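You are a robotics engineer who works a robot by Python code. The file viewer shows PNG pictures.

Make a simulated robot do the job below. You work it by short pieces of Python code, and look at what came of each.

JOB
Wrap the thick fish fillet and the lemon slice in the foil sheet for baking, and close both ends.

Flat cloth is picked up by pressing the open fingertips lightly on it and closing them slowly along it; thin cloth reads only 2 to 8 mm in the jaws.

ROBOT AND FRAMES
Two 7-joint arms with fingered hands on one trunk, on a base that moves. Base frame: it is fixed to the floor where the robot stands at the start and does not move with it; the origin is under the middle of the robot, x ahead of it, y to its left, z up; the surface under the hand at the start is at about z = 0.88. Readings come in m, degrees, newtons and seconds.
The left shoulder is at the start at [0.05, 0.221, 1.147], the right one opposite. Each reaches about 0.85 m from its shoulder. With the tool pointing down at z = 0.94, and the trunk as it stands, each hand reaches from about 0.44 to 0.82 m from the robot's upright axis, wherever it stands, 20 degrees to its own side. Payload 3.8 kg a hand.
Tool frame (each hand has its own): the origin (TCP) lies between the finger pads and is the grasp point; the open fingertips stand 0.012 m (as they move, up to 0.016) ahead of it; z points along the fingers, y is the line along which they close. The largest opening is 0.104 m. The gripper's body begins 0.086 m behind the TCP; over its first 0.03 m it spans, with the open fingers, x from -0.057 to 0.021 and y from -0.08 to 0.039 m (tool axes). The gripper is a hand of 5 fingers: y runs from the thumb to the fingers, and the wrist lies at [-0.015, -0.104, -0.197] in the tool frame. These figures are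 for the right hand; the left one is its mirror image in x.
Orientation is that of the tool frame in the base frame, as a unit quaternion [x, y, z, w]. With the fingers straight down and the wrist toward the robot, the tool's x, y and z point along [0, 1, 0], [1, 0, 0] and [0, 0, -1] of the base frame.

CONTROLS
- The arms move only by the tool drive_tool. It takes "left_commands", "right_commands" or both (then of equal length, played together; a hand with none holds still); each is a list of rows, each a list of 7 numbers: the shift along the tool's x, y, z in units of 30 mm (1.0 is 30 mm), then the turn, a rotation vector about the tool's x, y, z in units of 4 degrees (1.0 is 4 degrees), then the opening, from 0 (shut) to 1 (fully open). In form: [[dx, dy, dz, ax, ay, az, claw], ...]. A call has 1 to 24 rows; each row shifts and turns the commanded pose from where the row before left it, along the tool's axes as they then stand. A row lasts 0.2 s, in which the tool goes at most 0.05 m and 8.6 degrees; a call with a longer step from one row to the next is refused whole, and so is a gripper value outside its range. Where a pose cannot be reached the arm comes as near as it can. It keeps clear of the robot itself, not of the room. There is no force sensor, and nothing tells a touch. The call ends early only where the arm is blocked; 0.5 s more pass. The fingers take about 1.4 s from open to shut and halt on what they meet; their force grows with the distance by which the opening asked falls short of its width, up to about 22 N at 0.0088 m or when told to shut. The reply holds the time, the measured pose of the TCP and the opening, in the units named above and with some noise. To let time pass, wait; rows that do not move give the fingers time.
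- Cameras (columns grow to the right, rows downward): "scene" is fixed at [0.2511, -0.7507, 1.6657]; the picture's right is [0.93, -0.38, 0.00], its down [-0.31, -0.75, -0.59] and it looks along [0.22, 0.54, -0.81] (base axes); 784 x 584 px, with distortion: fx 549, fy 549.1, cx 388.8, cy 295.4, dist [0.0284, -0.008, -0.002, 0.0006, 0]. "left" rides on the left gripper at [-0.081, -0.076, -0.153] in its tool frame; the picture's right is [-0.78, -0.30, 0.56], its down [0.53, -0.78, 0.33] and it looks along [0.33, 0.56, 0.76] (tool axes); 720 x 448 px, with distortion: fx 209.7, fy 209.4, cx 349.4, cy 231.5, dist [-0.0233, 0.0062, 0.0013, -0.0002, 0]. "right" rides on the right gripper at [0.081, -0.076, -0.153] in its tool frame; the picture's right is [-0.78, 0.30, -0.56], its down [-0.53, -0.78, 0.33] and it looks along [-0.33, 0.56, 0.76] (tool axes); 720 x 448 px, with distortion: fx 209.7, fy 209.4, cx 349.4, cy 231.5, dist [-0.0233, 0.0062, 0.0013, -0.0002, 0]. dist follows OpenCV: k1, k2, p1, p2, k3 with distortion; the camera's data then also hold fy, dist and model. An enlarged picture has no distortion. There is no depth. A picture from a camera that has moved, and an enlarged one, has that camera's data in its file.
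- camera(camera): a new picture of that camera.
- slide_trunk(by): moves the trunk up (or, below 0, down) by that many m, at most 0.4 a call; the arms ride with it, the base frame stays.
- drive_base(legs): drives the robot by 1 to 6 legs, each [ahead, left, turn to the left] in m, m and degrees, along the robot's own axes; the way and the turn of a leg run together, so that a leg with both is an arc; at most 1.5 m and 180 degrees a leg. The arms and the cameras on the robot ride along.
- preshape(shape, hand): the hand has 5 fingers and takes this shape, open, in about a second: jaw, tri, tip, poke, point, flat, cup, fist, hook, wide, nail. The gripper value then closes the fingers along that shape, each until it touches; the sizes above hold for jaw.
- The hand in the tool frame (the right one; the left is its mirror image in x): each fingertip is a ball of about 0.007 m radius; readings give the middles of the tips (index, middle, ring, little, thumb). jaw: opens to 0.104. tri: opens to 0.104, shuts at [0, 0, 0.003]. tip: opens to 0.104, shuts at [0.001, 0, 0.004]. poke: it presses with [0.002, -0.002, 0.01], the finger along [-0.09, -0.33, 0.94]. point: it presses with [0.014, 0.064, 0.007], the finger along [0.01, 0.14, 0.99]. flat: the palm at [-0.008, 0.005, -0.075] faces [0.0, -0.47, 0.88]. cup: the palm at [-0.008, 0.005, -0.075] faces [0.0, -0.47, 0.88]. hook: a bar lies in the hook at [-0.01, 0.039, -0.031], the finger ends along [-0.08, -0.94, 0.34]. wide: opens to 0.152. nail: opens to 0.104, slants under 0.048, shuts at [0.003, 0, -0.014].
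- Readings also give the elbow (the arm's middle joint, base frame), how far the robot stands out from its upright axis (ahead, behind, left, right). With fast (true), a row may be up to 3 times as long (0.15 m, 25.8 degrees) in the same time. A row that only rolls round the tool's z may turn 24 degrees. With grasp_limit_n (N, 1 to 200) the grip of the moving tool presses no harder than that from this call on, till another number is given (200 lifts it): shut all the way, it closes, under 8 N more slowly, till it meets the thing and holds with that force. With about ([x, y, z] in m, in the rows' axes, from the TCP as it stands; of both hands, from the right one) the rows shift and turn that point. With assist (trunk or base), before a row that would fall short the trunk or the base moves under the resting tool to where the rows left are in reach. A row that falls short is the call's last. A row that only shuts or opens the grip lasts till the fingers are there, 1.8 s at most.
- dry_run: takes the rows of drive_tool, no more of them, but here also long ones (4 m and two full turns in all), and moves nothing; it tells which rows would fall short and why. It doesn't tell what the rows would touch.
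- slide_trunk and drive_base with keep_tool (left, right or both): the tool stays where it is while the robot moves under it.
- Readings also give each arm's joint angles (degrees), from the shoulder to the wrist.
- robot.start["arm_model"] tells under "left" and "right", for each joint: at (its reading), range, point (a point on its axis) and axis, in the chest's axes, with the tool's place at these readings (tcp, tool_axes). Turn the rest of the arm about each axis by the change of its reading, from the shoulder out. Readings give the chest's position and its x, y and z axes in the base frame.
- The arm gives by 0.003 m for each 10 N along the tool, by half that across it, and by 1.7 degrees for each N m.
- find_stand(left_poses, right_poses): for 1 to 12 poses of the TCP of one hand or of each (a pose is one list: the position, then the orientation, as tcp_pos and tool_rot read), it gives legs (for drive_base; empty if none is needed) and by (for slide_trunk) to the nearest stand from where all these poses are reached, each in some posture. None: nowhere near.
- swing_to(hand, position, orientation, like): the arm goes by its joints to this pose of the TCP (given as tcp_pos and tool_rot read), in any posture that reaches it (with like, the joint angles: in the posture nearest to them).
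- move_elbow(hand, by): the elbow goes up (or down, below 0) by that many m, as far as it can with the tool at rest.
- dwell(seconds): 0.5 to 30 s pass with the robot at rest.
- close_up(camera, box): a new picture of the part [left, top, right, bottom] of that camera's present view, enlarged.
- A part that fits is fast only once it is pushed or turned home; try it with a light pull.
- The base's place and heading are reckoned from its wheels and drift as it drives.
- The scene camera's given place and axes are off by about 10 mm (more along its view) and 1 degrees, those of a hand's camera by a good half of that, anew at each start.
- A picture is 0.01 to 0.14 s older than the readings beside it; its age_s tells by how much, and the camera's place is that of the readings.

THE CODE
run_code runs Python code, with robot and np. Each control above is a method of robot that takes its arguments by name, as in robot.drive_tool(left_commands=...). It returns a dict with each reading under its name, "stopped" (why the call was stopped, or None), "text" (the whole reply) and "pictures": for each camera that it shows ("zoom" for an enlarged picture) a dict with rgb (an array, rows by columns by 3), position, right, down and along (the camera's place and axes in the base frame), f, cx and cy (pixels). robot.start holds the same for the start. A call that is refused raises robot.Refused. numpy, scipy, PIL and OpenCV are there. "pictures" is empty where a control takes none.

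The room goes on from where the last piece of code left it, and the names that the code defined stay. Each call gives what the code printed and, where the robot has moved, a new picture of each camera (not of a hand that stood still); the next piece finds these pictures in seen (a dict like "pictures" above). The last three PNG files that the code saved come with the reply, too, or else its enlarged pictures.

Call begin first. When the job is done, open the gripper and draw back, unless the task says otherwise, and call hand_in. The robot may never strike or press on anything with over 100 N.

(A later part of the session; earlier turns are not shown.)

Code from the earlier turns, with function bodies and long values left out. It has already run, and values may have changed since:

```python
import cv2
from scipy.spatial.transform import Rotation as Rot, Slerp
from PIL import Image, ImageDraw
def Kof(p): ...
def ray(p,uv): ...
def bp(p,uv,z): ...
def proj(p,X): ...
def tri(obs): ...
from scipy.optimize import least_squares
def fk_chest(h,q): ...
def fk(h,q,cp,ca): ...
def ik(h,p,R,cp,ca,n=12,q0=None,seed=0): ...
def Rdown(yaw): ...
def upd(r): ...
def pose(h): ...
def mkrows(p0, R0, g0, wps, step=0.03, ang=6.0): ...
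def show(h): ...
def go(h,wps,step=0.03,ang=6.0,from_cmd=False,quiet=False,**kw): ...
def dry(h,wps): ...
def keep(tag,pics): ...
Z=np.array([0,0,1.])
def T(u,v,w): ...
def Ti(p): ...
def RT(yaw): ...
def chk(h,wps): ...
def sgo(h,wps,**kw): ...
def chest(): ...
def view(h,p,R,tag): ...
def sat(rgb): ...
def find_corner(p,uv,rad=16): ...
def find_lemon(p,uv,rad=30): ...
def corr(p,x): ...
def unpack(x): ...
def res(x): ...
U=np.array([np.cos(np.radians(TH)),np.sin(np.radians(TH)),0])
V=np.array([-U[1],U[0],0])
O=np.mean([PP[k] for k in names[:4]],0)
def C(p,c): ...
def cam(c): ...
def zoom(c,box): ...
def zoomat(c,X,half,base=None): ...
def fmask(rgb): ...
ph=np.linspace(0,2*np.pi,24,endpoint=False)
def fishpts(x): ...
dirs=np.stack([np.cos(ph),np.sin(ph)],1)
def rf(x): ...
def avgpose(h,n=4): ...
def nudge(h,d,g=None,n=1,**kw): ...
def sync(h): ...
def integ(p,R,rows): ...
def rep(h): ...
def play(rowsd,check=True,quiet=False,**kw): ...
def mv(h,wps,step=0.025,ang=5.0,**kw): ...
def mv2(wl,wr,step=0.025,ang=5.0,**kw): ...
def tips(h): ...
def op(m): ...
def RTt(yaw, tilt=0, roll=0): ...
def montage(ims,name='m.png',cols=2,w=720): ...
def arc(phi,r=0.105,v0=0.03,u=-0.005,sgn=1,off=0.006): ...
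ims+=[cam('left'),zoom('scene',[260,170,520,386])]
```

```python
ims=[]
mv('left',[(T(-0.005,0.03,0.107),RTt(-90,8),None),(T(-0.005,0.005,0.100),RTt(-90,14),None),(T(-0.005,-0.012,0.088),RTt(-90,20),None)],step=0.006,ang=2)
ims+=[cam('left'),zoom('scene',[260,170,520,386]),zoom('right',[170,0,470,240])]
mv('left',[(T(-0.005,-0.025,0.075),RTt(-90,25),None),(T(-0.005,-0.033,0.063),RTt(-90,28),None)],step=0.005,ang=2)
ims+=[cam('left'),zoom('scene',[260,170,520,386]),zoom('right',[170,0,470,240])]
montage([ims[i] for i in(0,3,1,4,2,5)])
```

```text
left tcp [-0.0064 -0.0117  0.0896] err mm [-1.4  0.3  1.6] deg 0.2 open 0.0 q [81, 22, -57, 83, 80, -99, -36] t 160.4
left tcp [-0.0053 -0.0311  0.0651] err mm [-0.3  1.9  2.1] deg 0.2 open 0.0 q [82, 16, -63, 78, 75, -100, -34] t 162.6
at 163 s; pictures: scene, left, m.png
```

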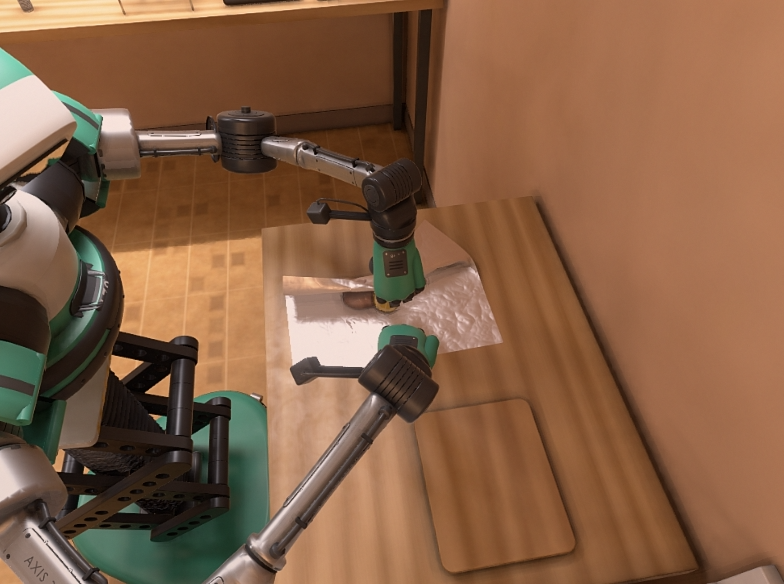

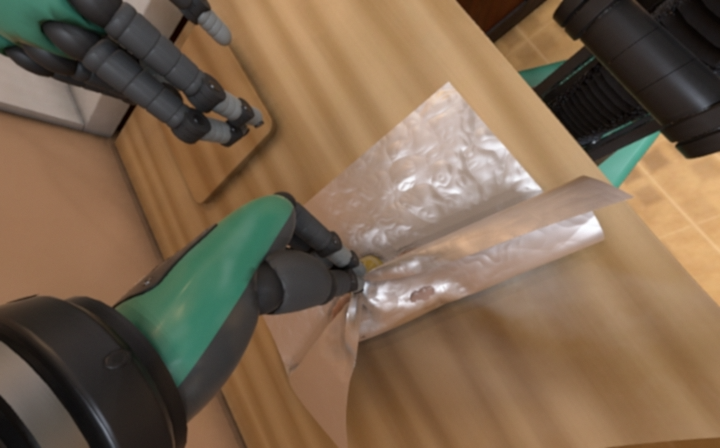

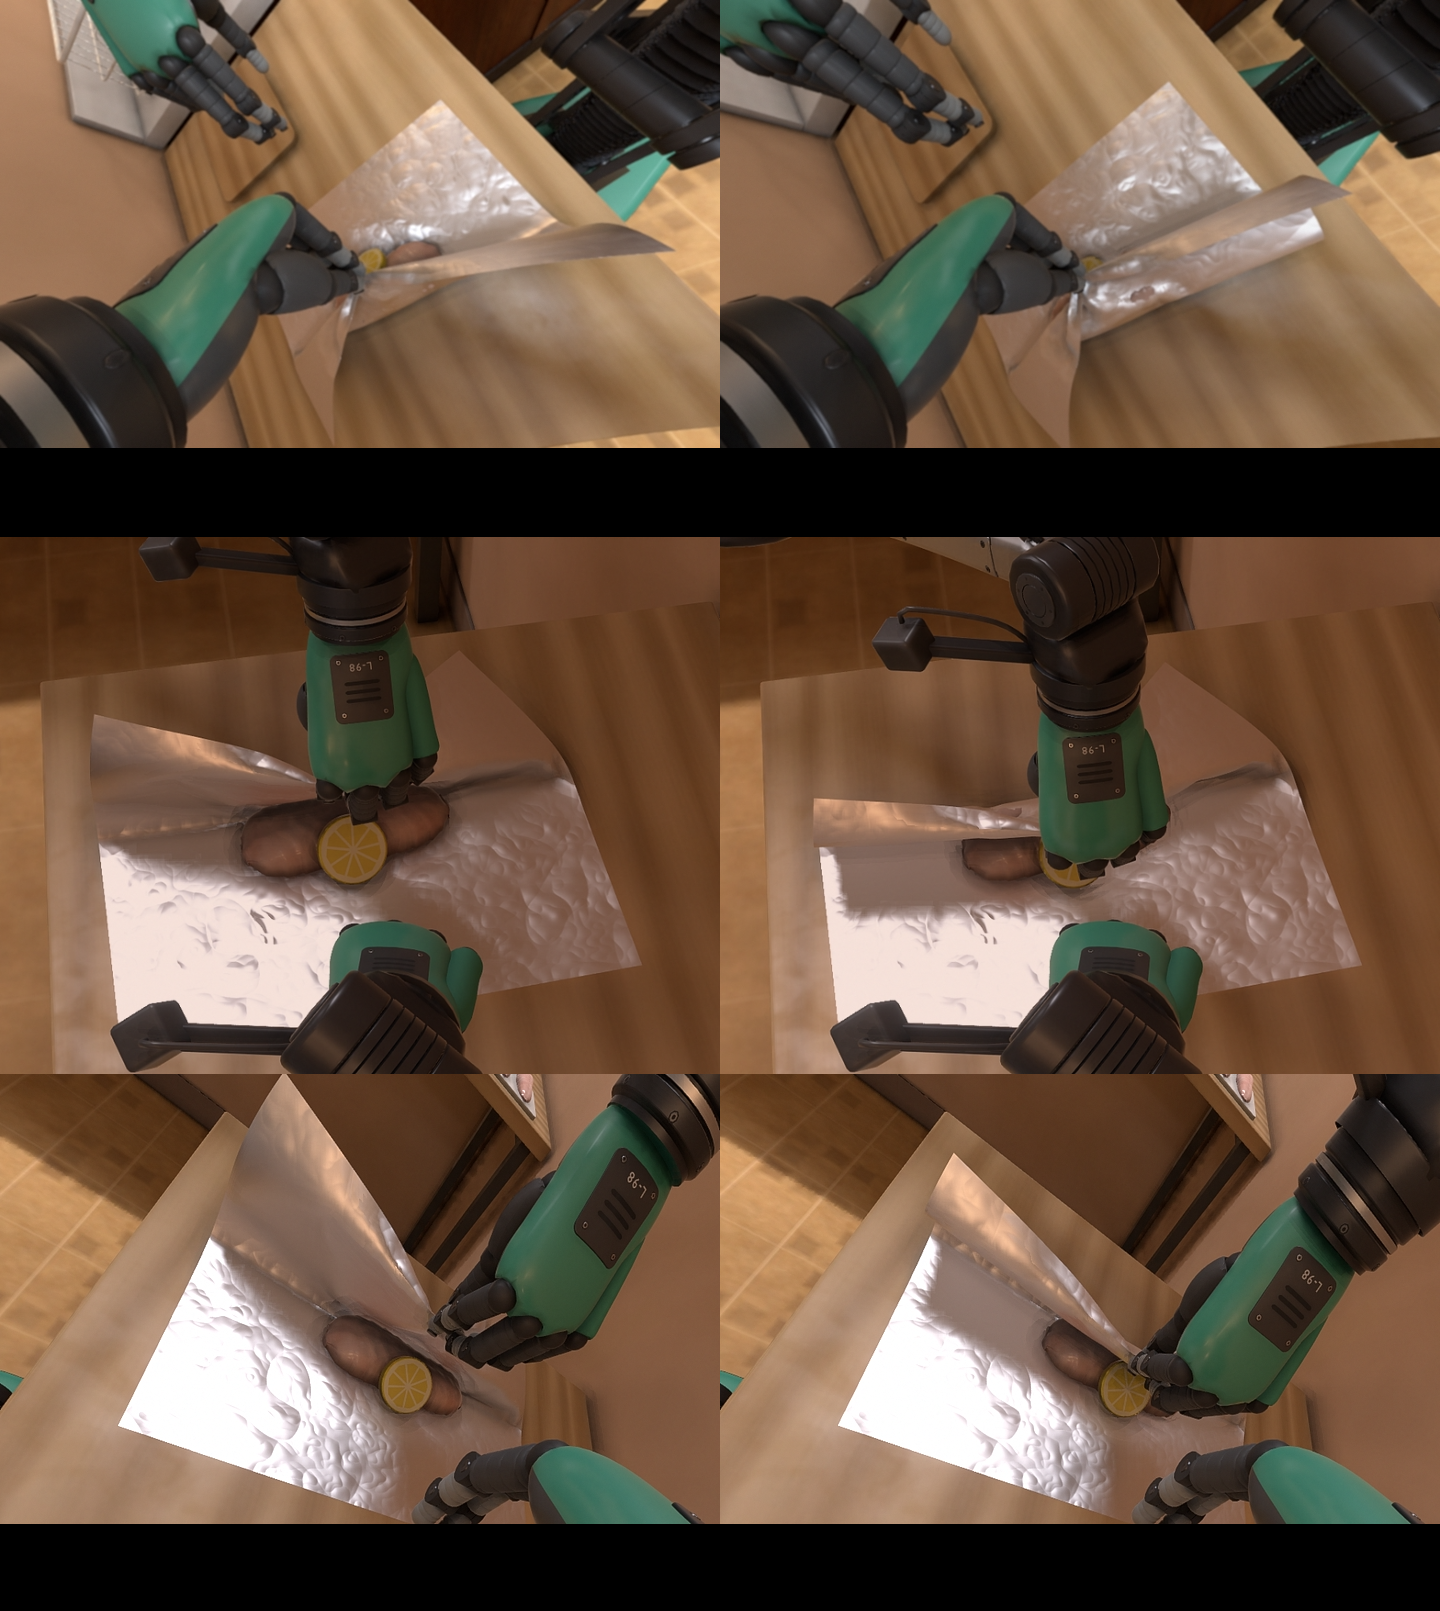

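```python
a=zoom('left',[350,230,490,350]);b=zoom('right',[270,110,390,210]);c=zoom('scene',[320,230,450,330]);d=zoom('left',[240,240,440,448])
montage([a,b,c,d])
print(a['rgb'].shape,d['rgb'].shape)
```

```text
(450, 720, 3) (450, 720, 3)
at 163 s; pictures: m.png
```

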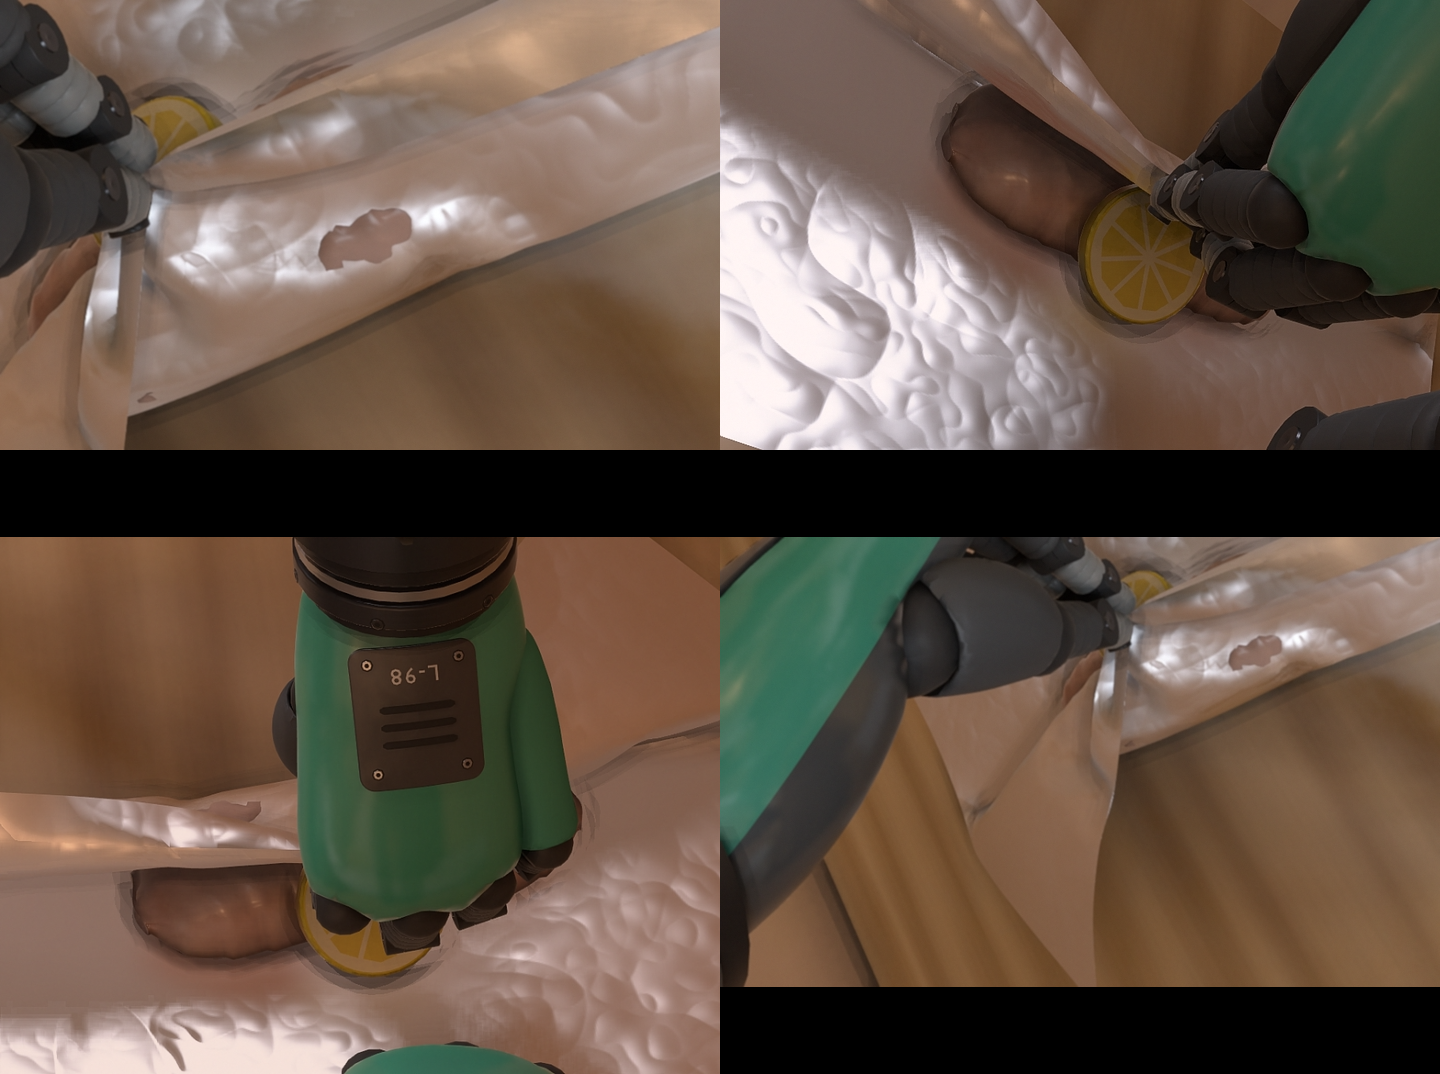

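```python
mv('left',[(T(-0.005,-0.015,0.078),RTt(-90,20),None),(T(-0.005,0.01,0.092),RTt(-90,12),None),(T(-0.005,0.04,0.098),RTt(-90,4),None),(T(-0.005,0.07,0.092),RTt(-90,0),None)],step=0.006,ang=2)
ims=[cam('left'),zoom('scene',[260,170,520,386]),zoom('right',[170,0,470,240])]
montage(ims)
```

```text
left tcp [-0.0051  0.0713  0.094 ] err mm [-0.1  1.3  2. ] deg 0.5 open 0.0 q [68, 38, -41, 88, 94, -93, -49] t 167.6
at 168 s; pictures: scene, left, m.png
```

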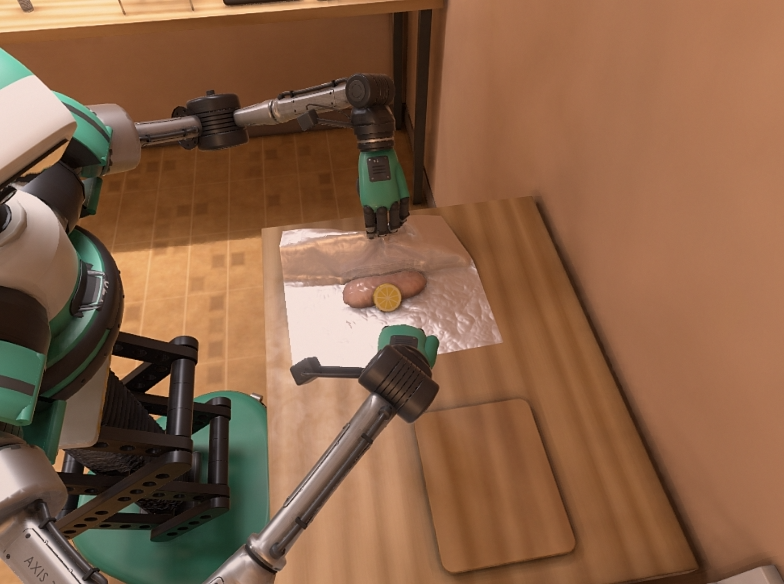

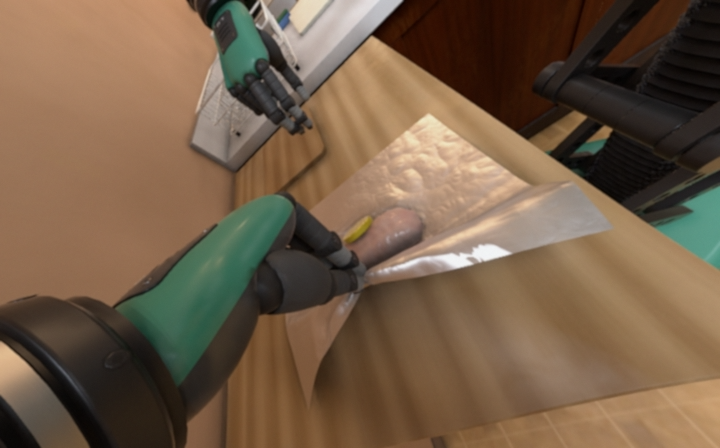

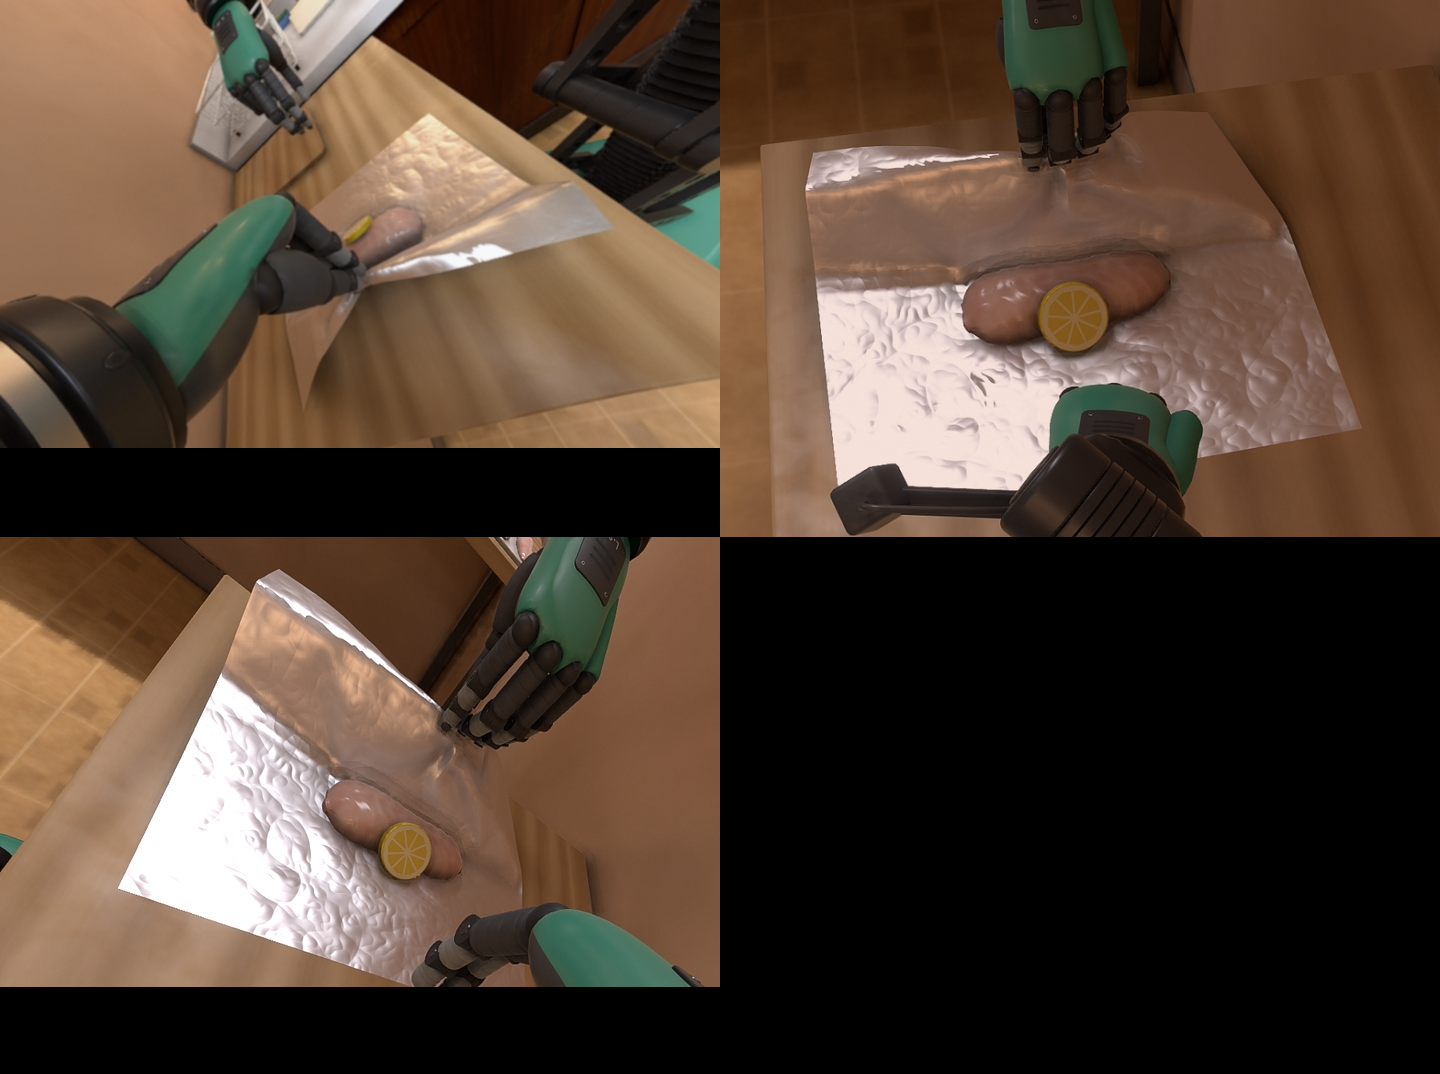

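```python
LE=T(0.003,-0.035,0.02)
a=zoomat('scene',LE,65);b=zoomat('right',LE,60);c=zoomat('left',LE,60)
LV=[a,b,c];montage(LV)
print([x['rgb'].shape for x in LV])
```

```text
[(585, 784, 3), (450, 720, 3), (450, 720, 3)]
at 168 s; pictures: m.png
```

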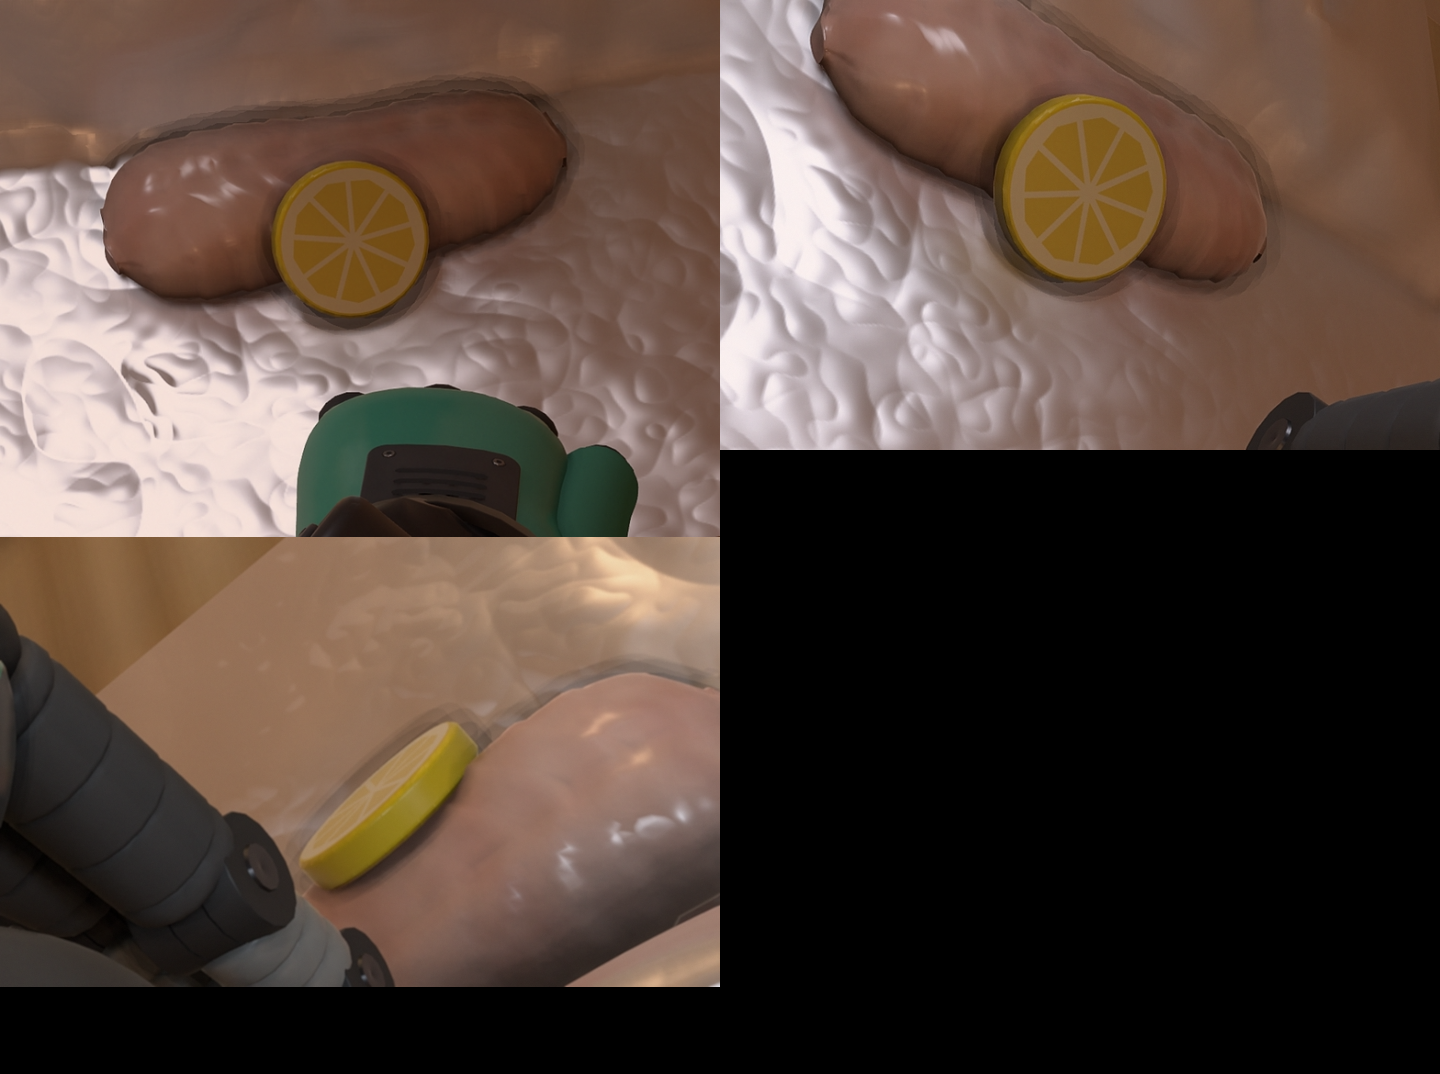

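```python
k=784/720
X,e=tri([(a,(353*k,241*k)),(b,(1088-720,193)),(c,(371,790-537))]);print(Ti(X),e)
def lmask(rgb):
    f=cv2.GaussianBlur(rgb,(0,0),1.0).astype(float)+1
    m=((f[...,2]/f[...,1]<0.42)&(f[...,1]/f[...,0]>0.68)&(f[...,0]>60)).astype(np.uint8)
    m=cv2.morphologyEx(m,cv2.MORPH_CLOSE,np.ones((25,25)))
    n,l,st,_=cv2.connectedComponentsWithStats(m);m=(l==1+st[1:,4].argmax()).astype(np.uint8)
    cs,_=cv2.findContours(m,0,1);return cv2.convexHull(cs[0])[:,0,:].astype(float)
LH=[lmask(x['rgb']) for x in LV[:2]]+[np.array([[452,185],[478,212],[440,270],[380,325],[328,352],[300,324],[330,274],[390,222]],float)]
def disc(x):
    Rm=Rot.from_rotvec(x[3]*U+x[4]*V).as_matrix();ring=np.stack([np.cos(ph),np.sin(ph),0*ph],1)*0.0245
    return O+x[0]*U+x[1]*V+x[2]*Z+np.vstack([ring+[0,0,x[5]/2],ring-[0,0,x[5]/2]])@Rm.T
def rl(x):
    X=disc(x[:6]);r=[]
    for i,(h,hl) in enumerate(zip(LV,LH)):
        sc=np.linalg.norm(h['position']-LE)/h['f']*1000
        r+=list((((proj(h,X)+x[6+2*i:8+2*i]/sc)@dirs.T).max(0)-(hl@dirs.T).max(0))*sc)
    return np.r_[r,x[6:]*0.7]
o=least_squares(rl,[0.003,-0.035,0.02,0.6,0,0.009,0,0,0,0,0,0],x_scale=[.01,.01,.01,.1,.1,.01,1,1,1,1,1,1],loss='soft_l1');print(o.x,np.degrees(o.x[3:5]),np.std(o.fun))
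print('fish',Ti(bp(a,np.array([(102,235),(567,150),(200,298),(480,243)])*k,0.893)))
```

```text
[ 0.0017 -0.0246  0.0228] [0.0005213448589975895, 0.00041042412552085944, 0.00018303570784245922]
[ 0.0011 -0.0207  0.0188  0.6702  0.0724  0.0056 -0.6418  0.346   1.1454  0.0453  0.0152 -0.6627] [38.3986  4.151 ] 0.40855373937702794
fish [[-0.0757 -0.0025  0.013 ]
 [ 0.0763  0.0067  0.013 ]
 [-0.0482 -0.0317  0.013 ]
 [ 0.0417 -0.0252  0.013 ]]
at 168 s; pictures: none, as the robot has not moved
```

```python
Rl=RTt(90,-26);print(Rl[:,1]@V,Rl[:,1]@Z,Rl[:,2]@V)
pg=T(0.0,-0.019,0.028)
mv('right',[(T(0.0,-0.12,0.10),RT(90),op(0.060)),(pg-Rl[:,2]*0.05,Rl,None)],step=0.015)
mv('right',[(pg-Rl[:,2]*0.015,None,None)],step=0.006)
print(tips('right'))
montage([zoomat('right',LE,80),zoomat('left',LE,60)])
```

```text
0.8987940462991671 0.43837114678907746 0.4383711467890775
right tcp [ 0.0007 -0.0405  0.0731] err mm [0.7 0.4 0.2] deg 0.5 open 0.0595 q [71, 33, -61, 84, 116, -59, -57] t 171.0
right tcp [ 0.0006 -0.0249  0.0424] err mm [0.6 0.7 0.9] deg 0.5 open 0.0595 q [69, 30, -62, 82, 114, -57, -60] t 172.6
[[-0.0085  0.0098  0.0549]
 [ 0.0089  0.0106  0.0548]
 [ 0.0256 -0.0553  0.0888]
 [ 0.036  -0.0593  0.0942]
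 [ 0.0011 -0.0573  0.0232]]
at 173 s; pictures: scene, right, m.png
```

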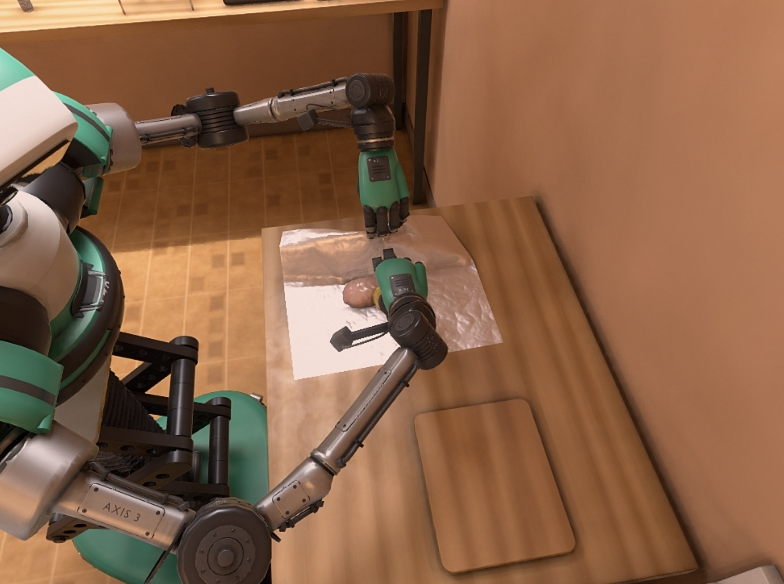

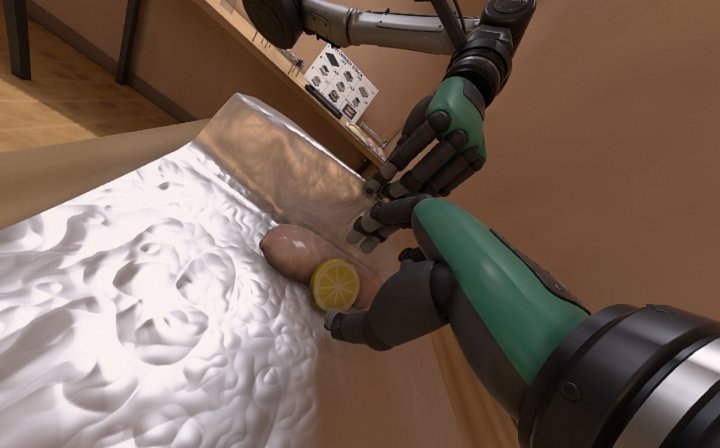

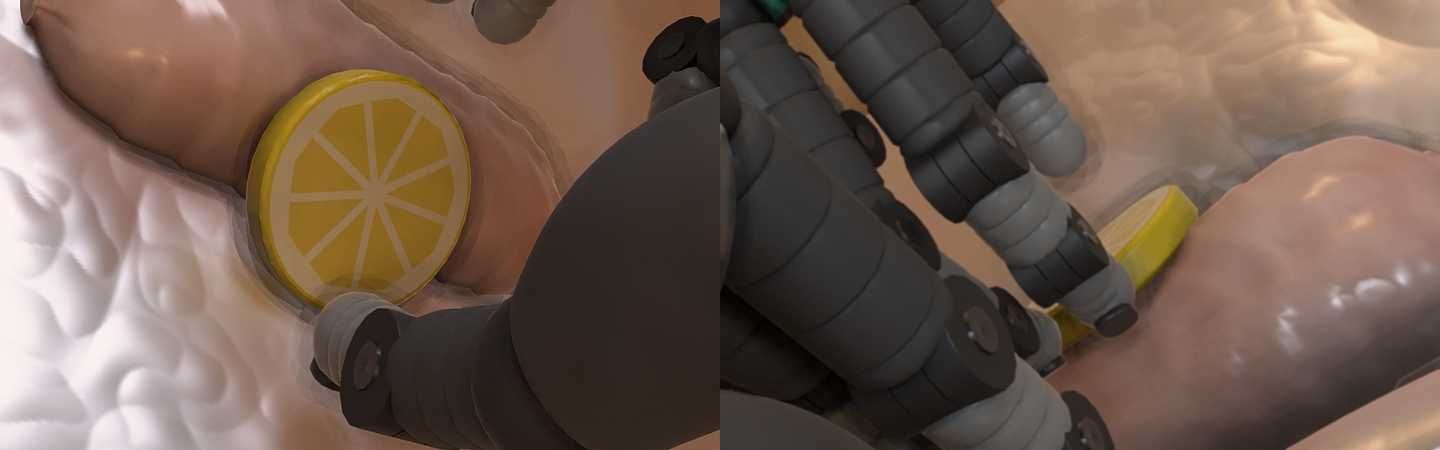

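```python
mv('right',[(T(0.002,-0.021,0.027),None,None)],step=0.004)
print(tips('right')[[0,1,4]])
i1=[zoomat('right',LE,80),zoomat('left',LE,60)]
mv('right',[(T(0.002,-0.021,0.0245),None,op(0.047),5),(None,None,op(0.036),4),(None,None,None,2)],grasp_limit_n=3)
print(tips('right')[[0,1,4]])
montage(i1+[zoomat('right',LE,80),zoomat('left',LE,60)])
```

```text
right tcp [ 0.0032 -0.0207  0.0298] err mm [1.2 0.3 2.8] deg 0.5 open 0.0593 q [68, 29, -62, 80, 114, -56, -61] t 173.7
[[-0.0059  0.014   0.0423]
 [ 0.0116  0.0147  0.0422]
 [ 0.0037 -0.0532  0.0106]]
right tcp [ 0.0023 -0.0213  0.0275] err mm [ 0.3 -0.3  3. ] deg 0.5 open 0.0359 q [67, 29, -62, 80, 114, -56, -62] t 177.0
[[-0.0067  0.004   0.0351]
 [ 0.0112  0.0033  0.0348]
 [ 0.0019 -0.0413  0.0157]]
at 177 s; pictures: scene, right, m.png
```

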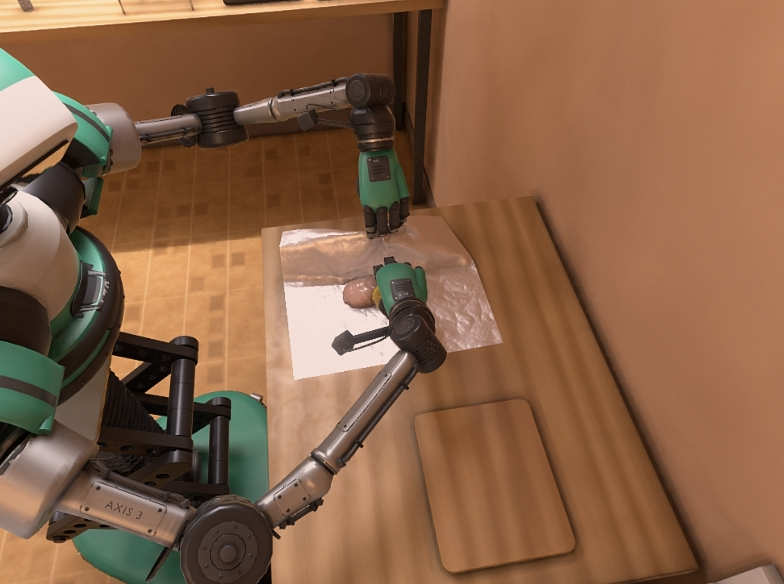

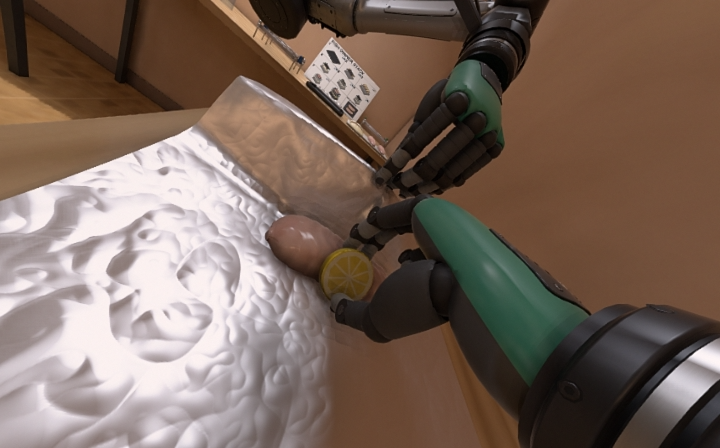

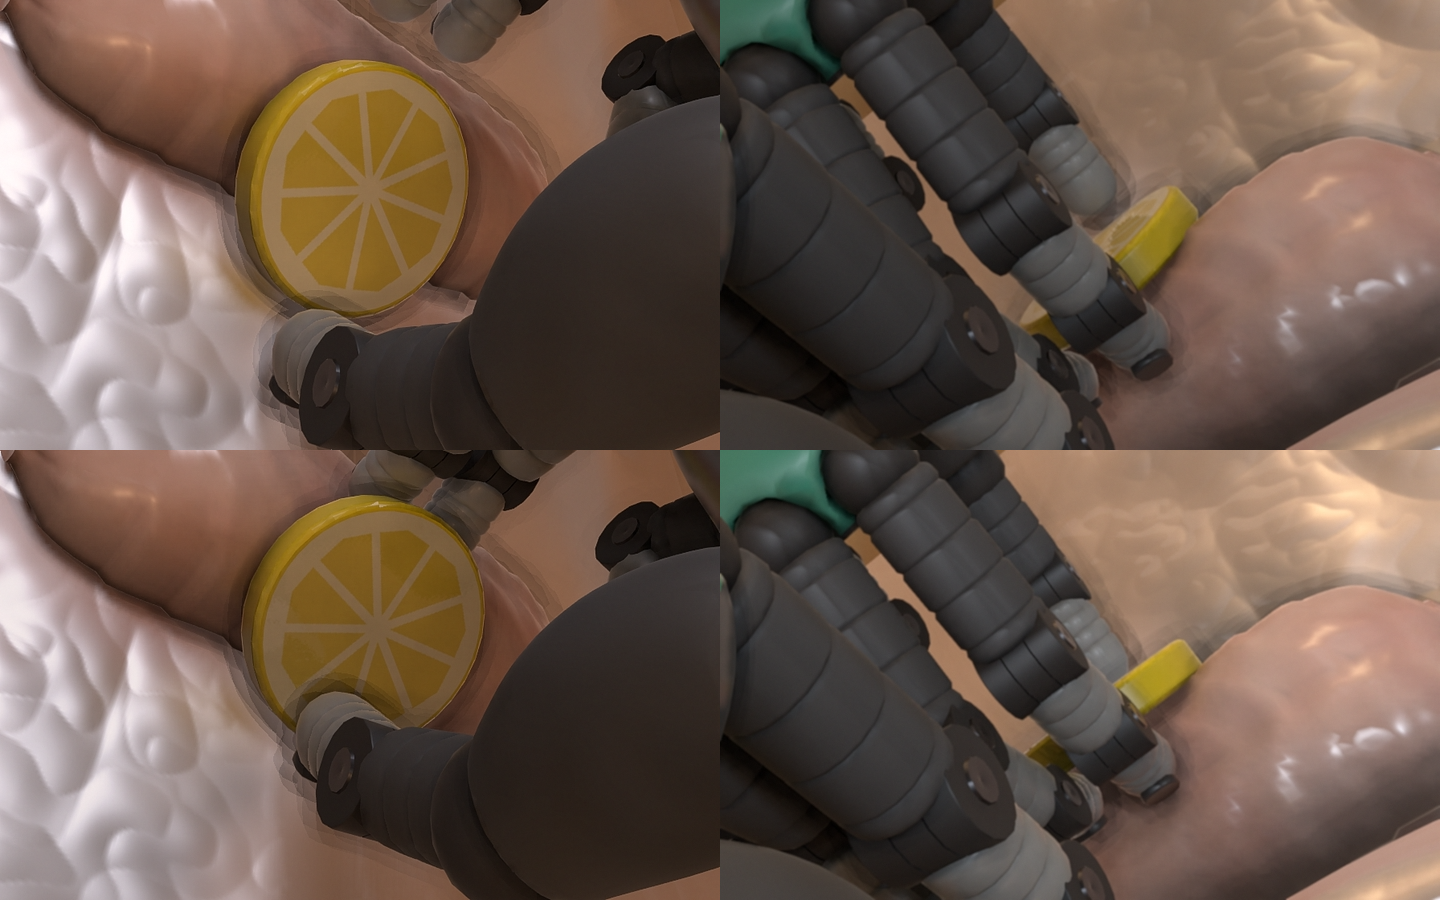

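```python
mv('right',[(T(0.002,-0.021,0.029),None,op(0.060),6),(None,None,None,1)])
mv('right',[(T(0.002,-0.021,0.029)-Rl[:,2]*0.06,None,None)],step=0.008)
Rs=RT(0)@Rot.from_euler('y',36,degrees=True).as_matrix();print(Rs[:,2]@V,Rs[:,2]@Z)
mv('right',[(T(0.0,-0.08,0.10),Rs,op(0.066))],step=0.015)
a=zoomat('scene',LE,65);b=zoomat('right',LE,70);c=zoomat('left',LE,60)
LV=[a,b,c];montage(LV)
```

```text
right tcp [ 0.0017 -0.0219  0.031 ] err mm [-0.3 -0.9  2. ] deg 0.5 open 0.0594 q [68, 29, -62, 80, 113, -56, -61] t 181.0
right tcp [ 0.0014 -0.0467  0.0844] err mm [-0.6  0.6  1.5] deg 0.6 open 0.0594 q [72, 33, -60, 84, 116, -60, -57] t 183.0
0.587785252292473 -0.8090169943749473
right tcp [ 0.     -0.0808  0.1012] err mm [ 0.  -0.8  1.2] deg 0.1 open 0.0655 q [79, 48, -70, 116, 56, -56, 82] t 187.3
at 187 s; pictures: scene, right, m.png
```

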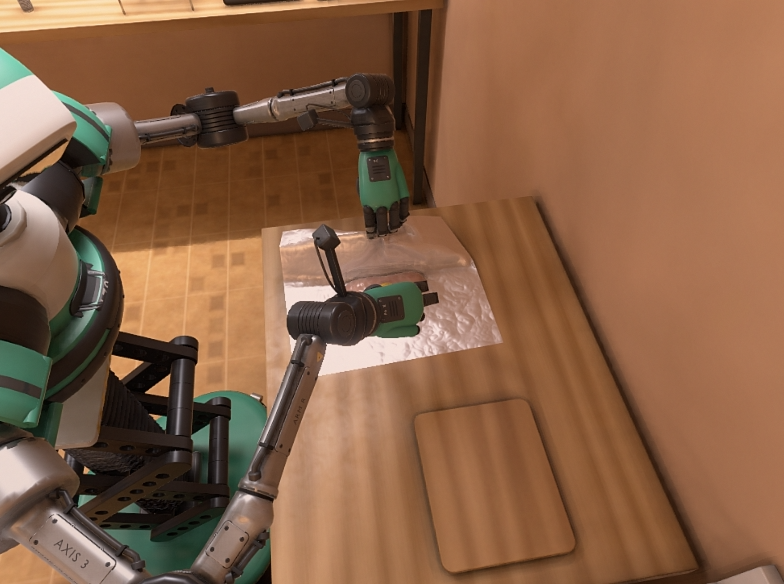

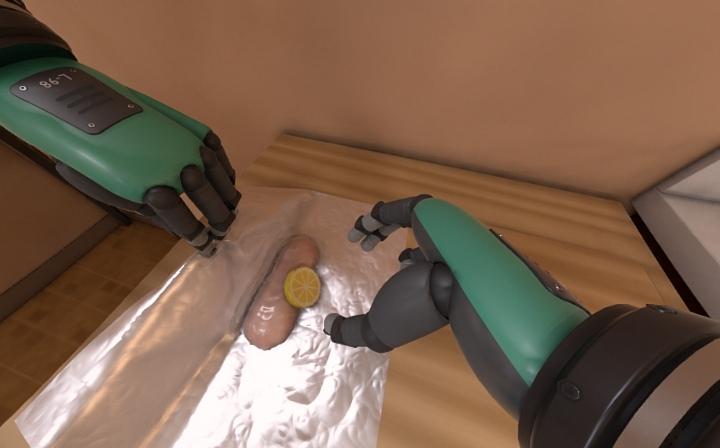

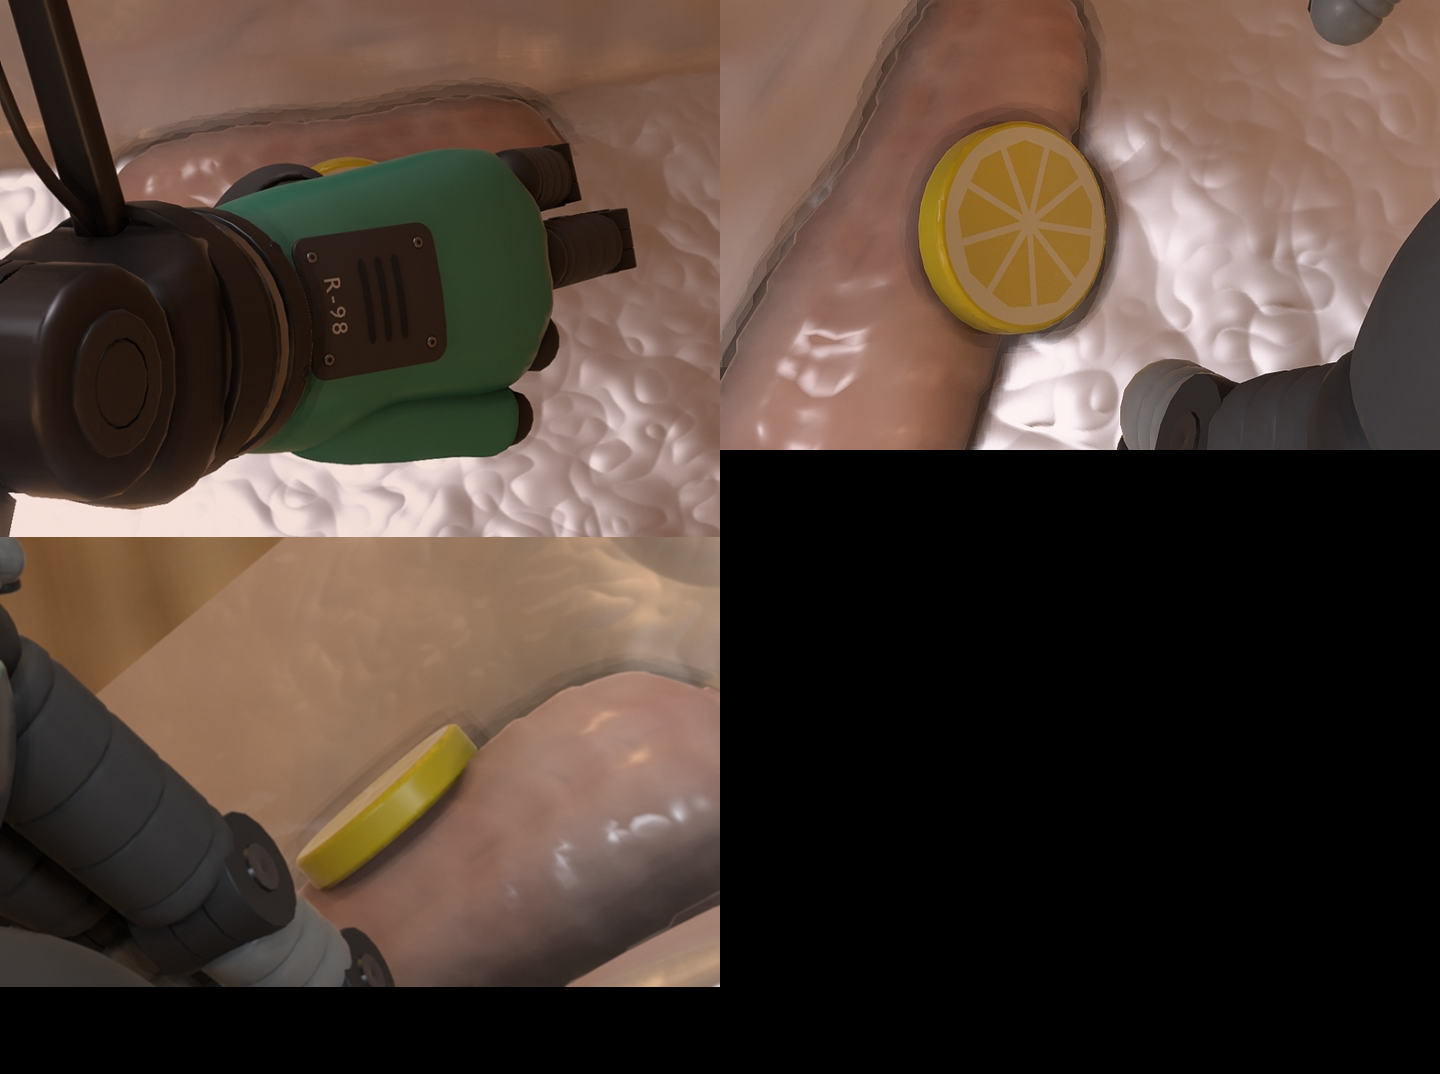

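```python
X,e=tri([(b,(1029-720,221)),(c,(368,793-537))]);print(Ti(X),e)
Rs=RT(0)@Rot.from_euler('y',42,degrees=True).as_matrix()
pg=X+Rs[:,2]*0.0
mv('right',[(pg-Rs[:,2]*0.05,Rs,None)],step=0.012)
mv('right',[(pg-Rs[:,2]*0.012,Rs,None)],step=0.007)
i1=[zoomat('right',LE,80),zoomat('left',LE,60)]
mv('right',[(pg+Rs[:,2]*0.001,Rs,None)],step=0.003)
print(tips('right')[[0,1,4]])
montage(i1+[zoomat('right',LE,80),zoomat('left',LE,60)])
```

```text
[ 0.0008 -0.0233  0.024 ] [0.0013468450999322232, 0.001346845099932399]
right tcp [ 0.0003 -0.0544  0.0602] err mm [-0.5  2.3 -0.9] deg 0.4 open 0.0655 q [73, 47, -73, 114, 49, -46, 88] t 188.5
right tcp [ 0.0003 -0.0319  0.0331] err mm [-0.5 -0.6  0.2] deg 0.3 open 0.0655 q [70, 42, -74, 111, 42, -46, 91] t 190.1
right tcp [ 0.0007 -0.0233  0.0254] err mm [-0.1 -0.7  2.2] deg 0.3 open 0.0657 q [69, 40, -74, 110, 41, -46, 91] t 191.4
[[ 0.0394 -0.0146  0.0281]
 [ 0.0409 -0.0273  0.0169]
 [-0.0404 -0.0215  0.0231]]
at 192 s; pictures: scene, right, m.png
```

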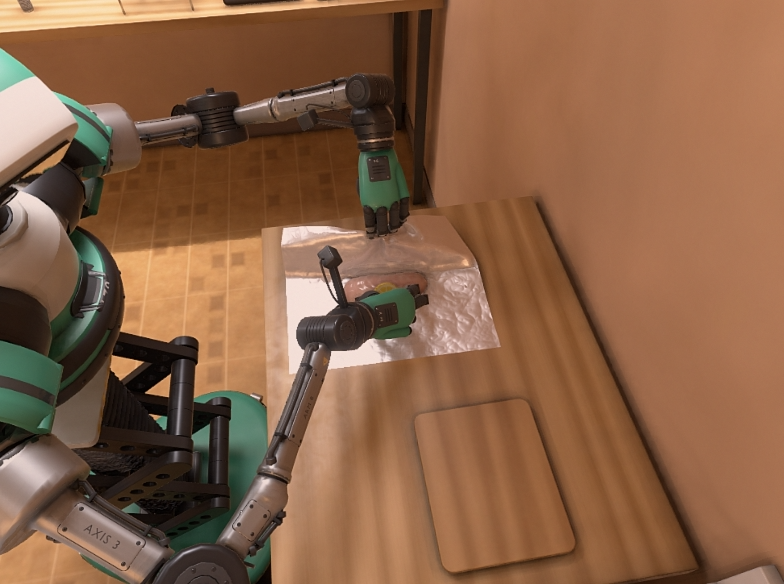

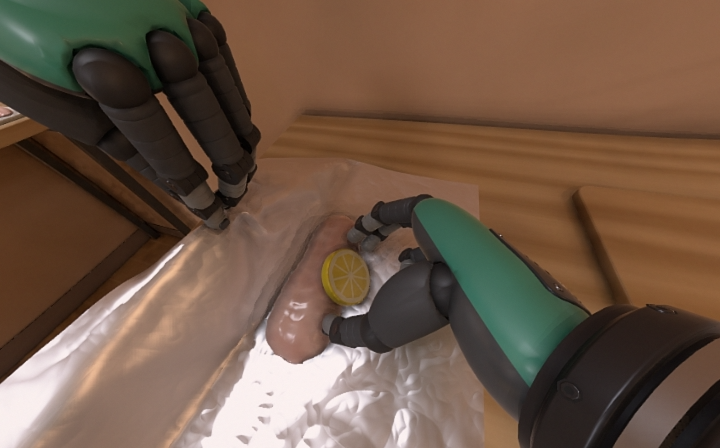

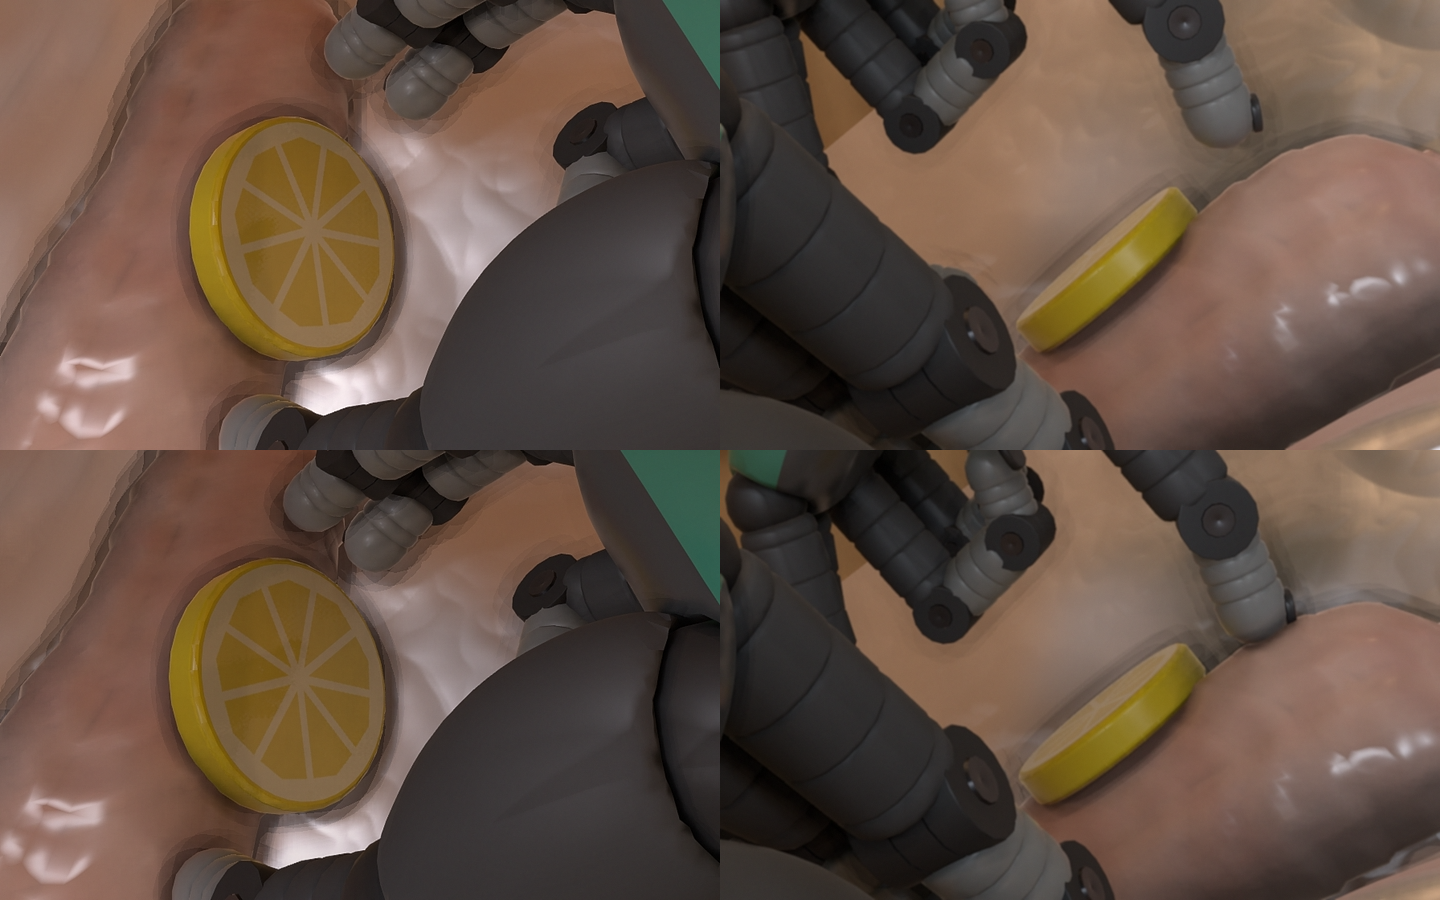

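```python
mv('right',[(None,None,op(0.034),8),(None,None,None,3)],grasp_limit_n=4)
print(tips('right')[[0,1,4]])
i1=[zoomat('right',LE,80),zoomat('left',LE,60)]
mv('right',[(pg-Rs[:,2]*0.008+Z*0.012,Rs,None)],step=0.004)
montage(i1+[zoomat('right',LE+Z*.015,80),zoomat('left',LE+Z*.015,60)])
```

```text
right tcp [ 0.0008 -0.0233  0.0254] err mm [-0.  -0.7  2.2] deg 0.4 open 0.0431 q [69, 40, -74, 110, 40, -46, 91] t 194.5
[[ 0.03   -0.0139  0.0285]
 [ 0.0297 -0.0269  0.0171]
 [-0.0276 -0.0213  0.0236]]
right tcp [ 0.0006 -0.0295  0.0421] err mm [-0.3 -0.9  0.2] deg 0.3 open 0.0431 q [71, 42, -73, 112, 43, -47, 90] t 196.1
at 196 s; pictures: scene, right, m.png
```

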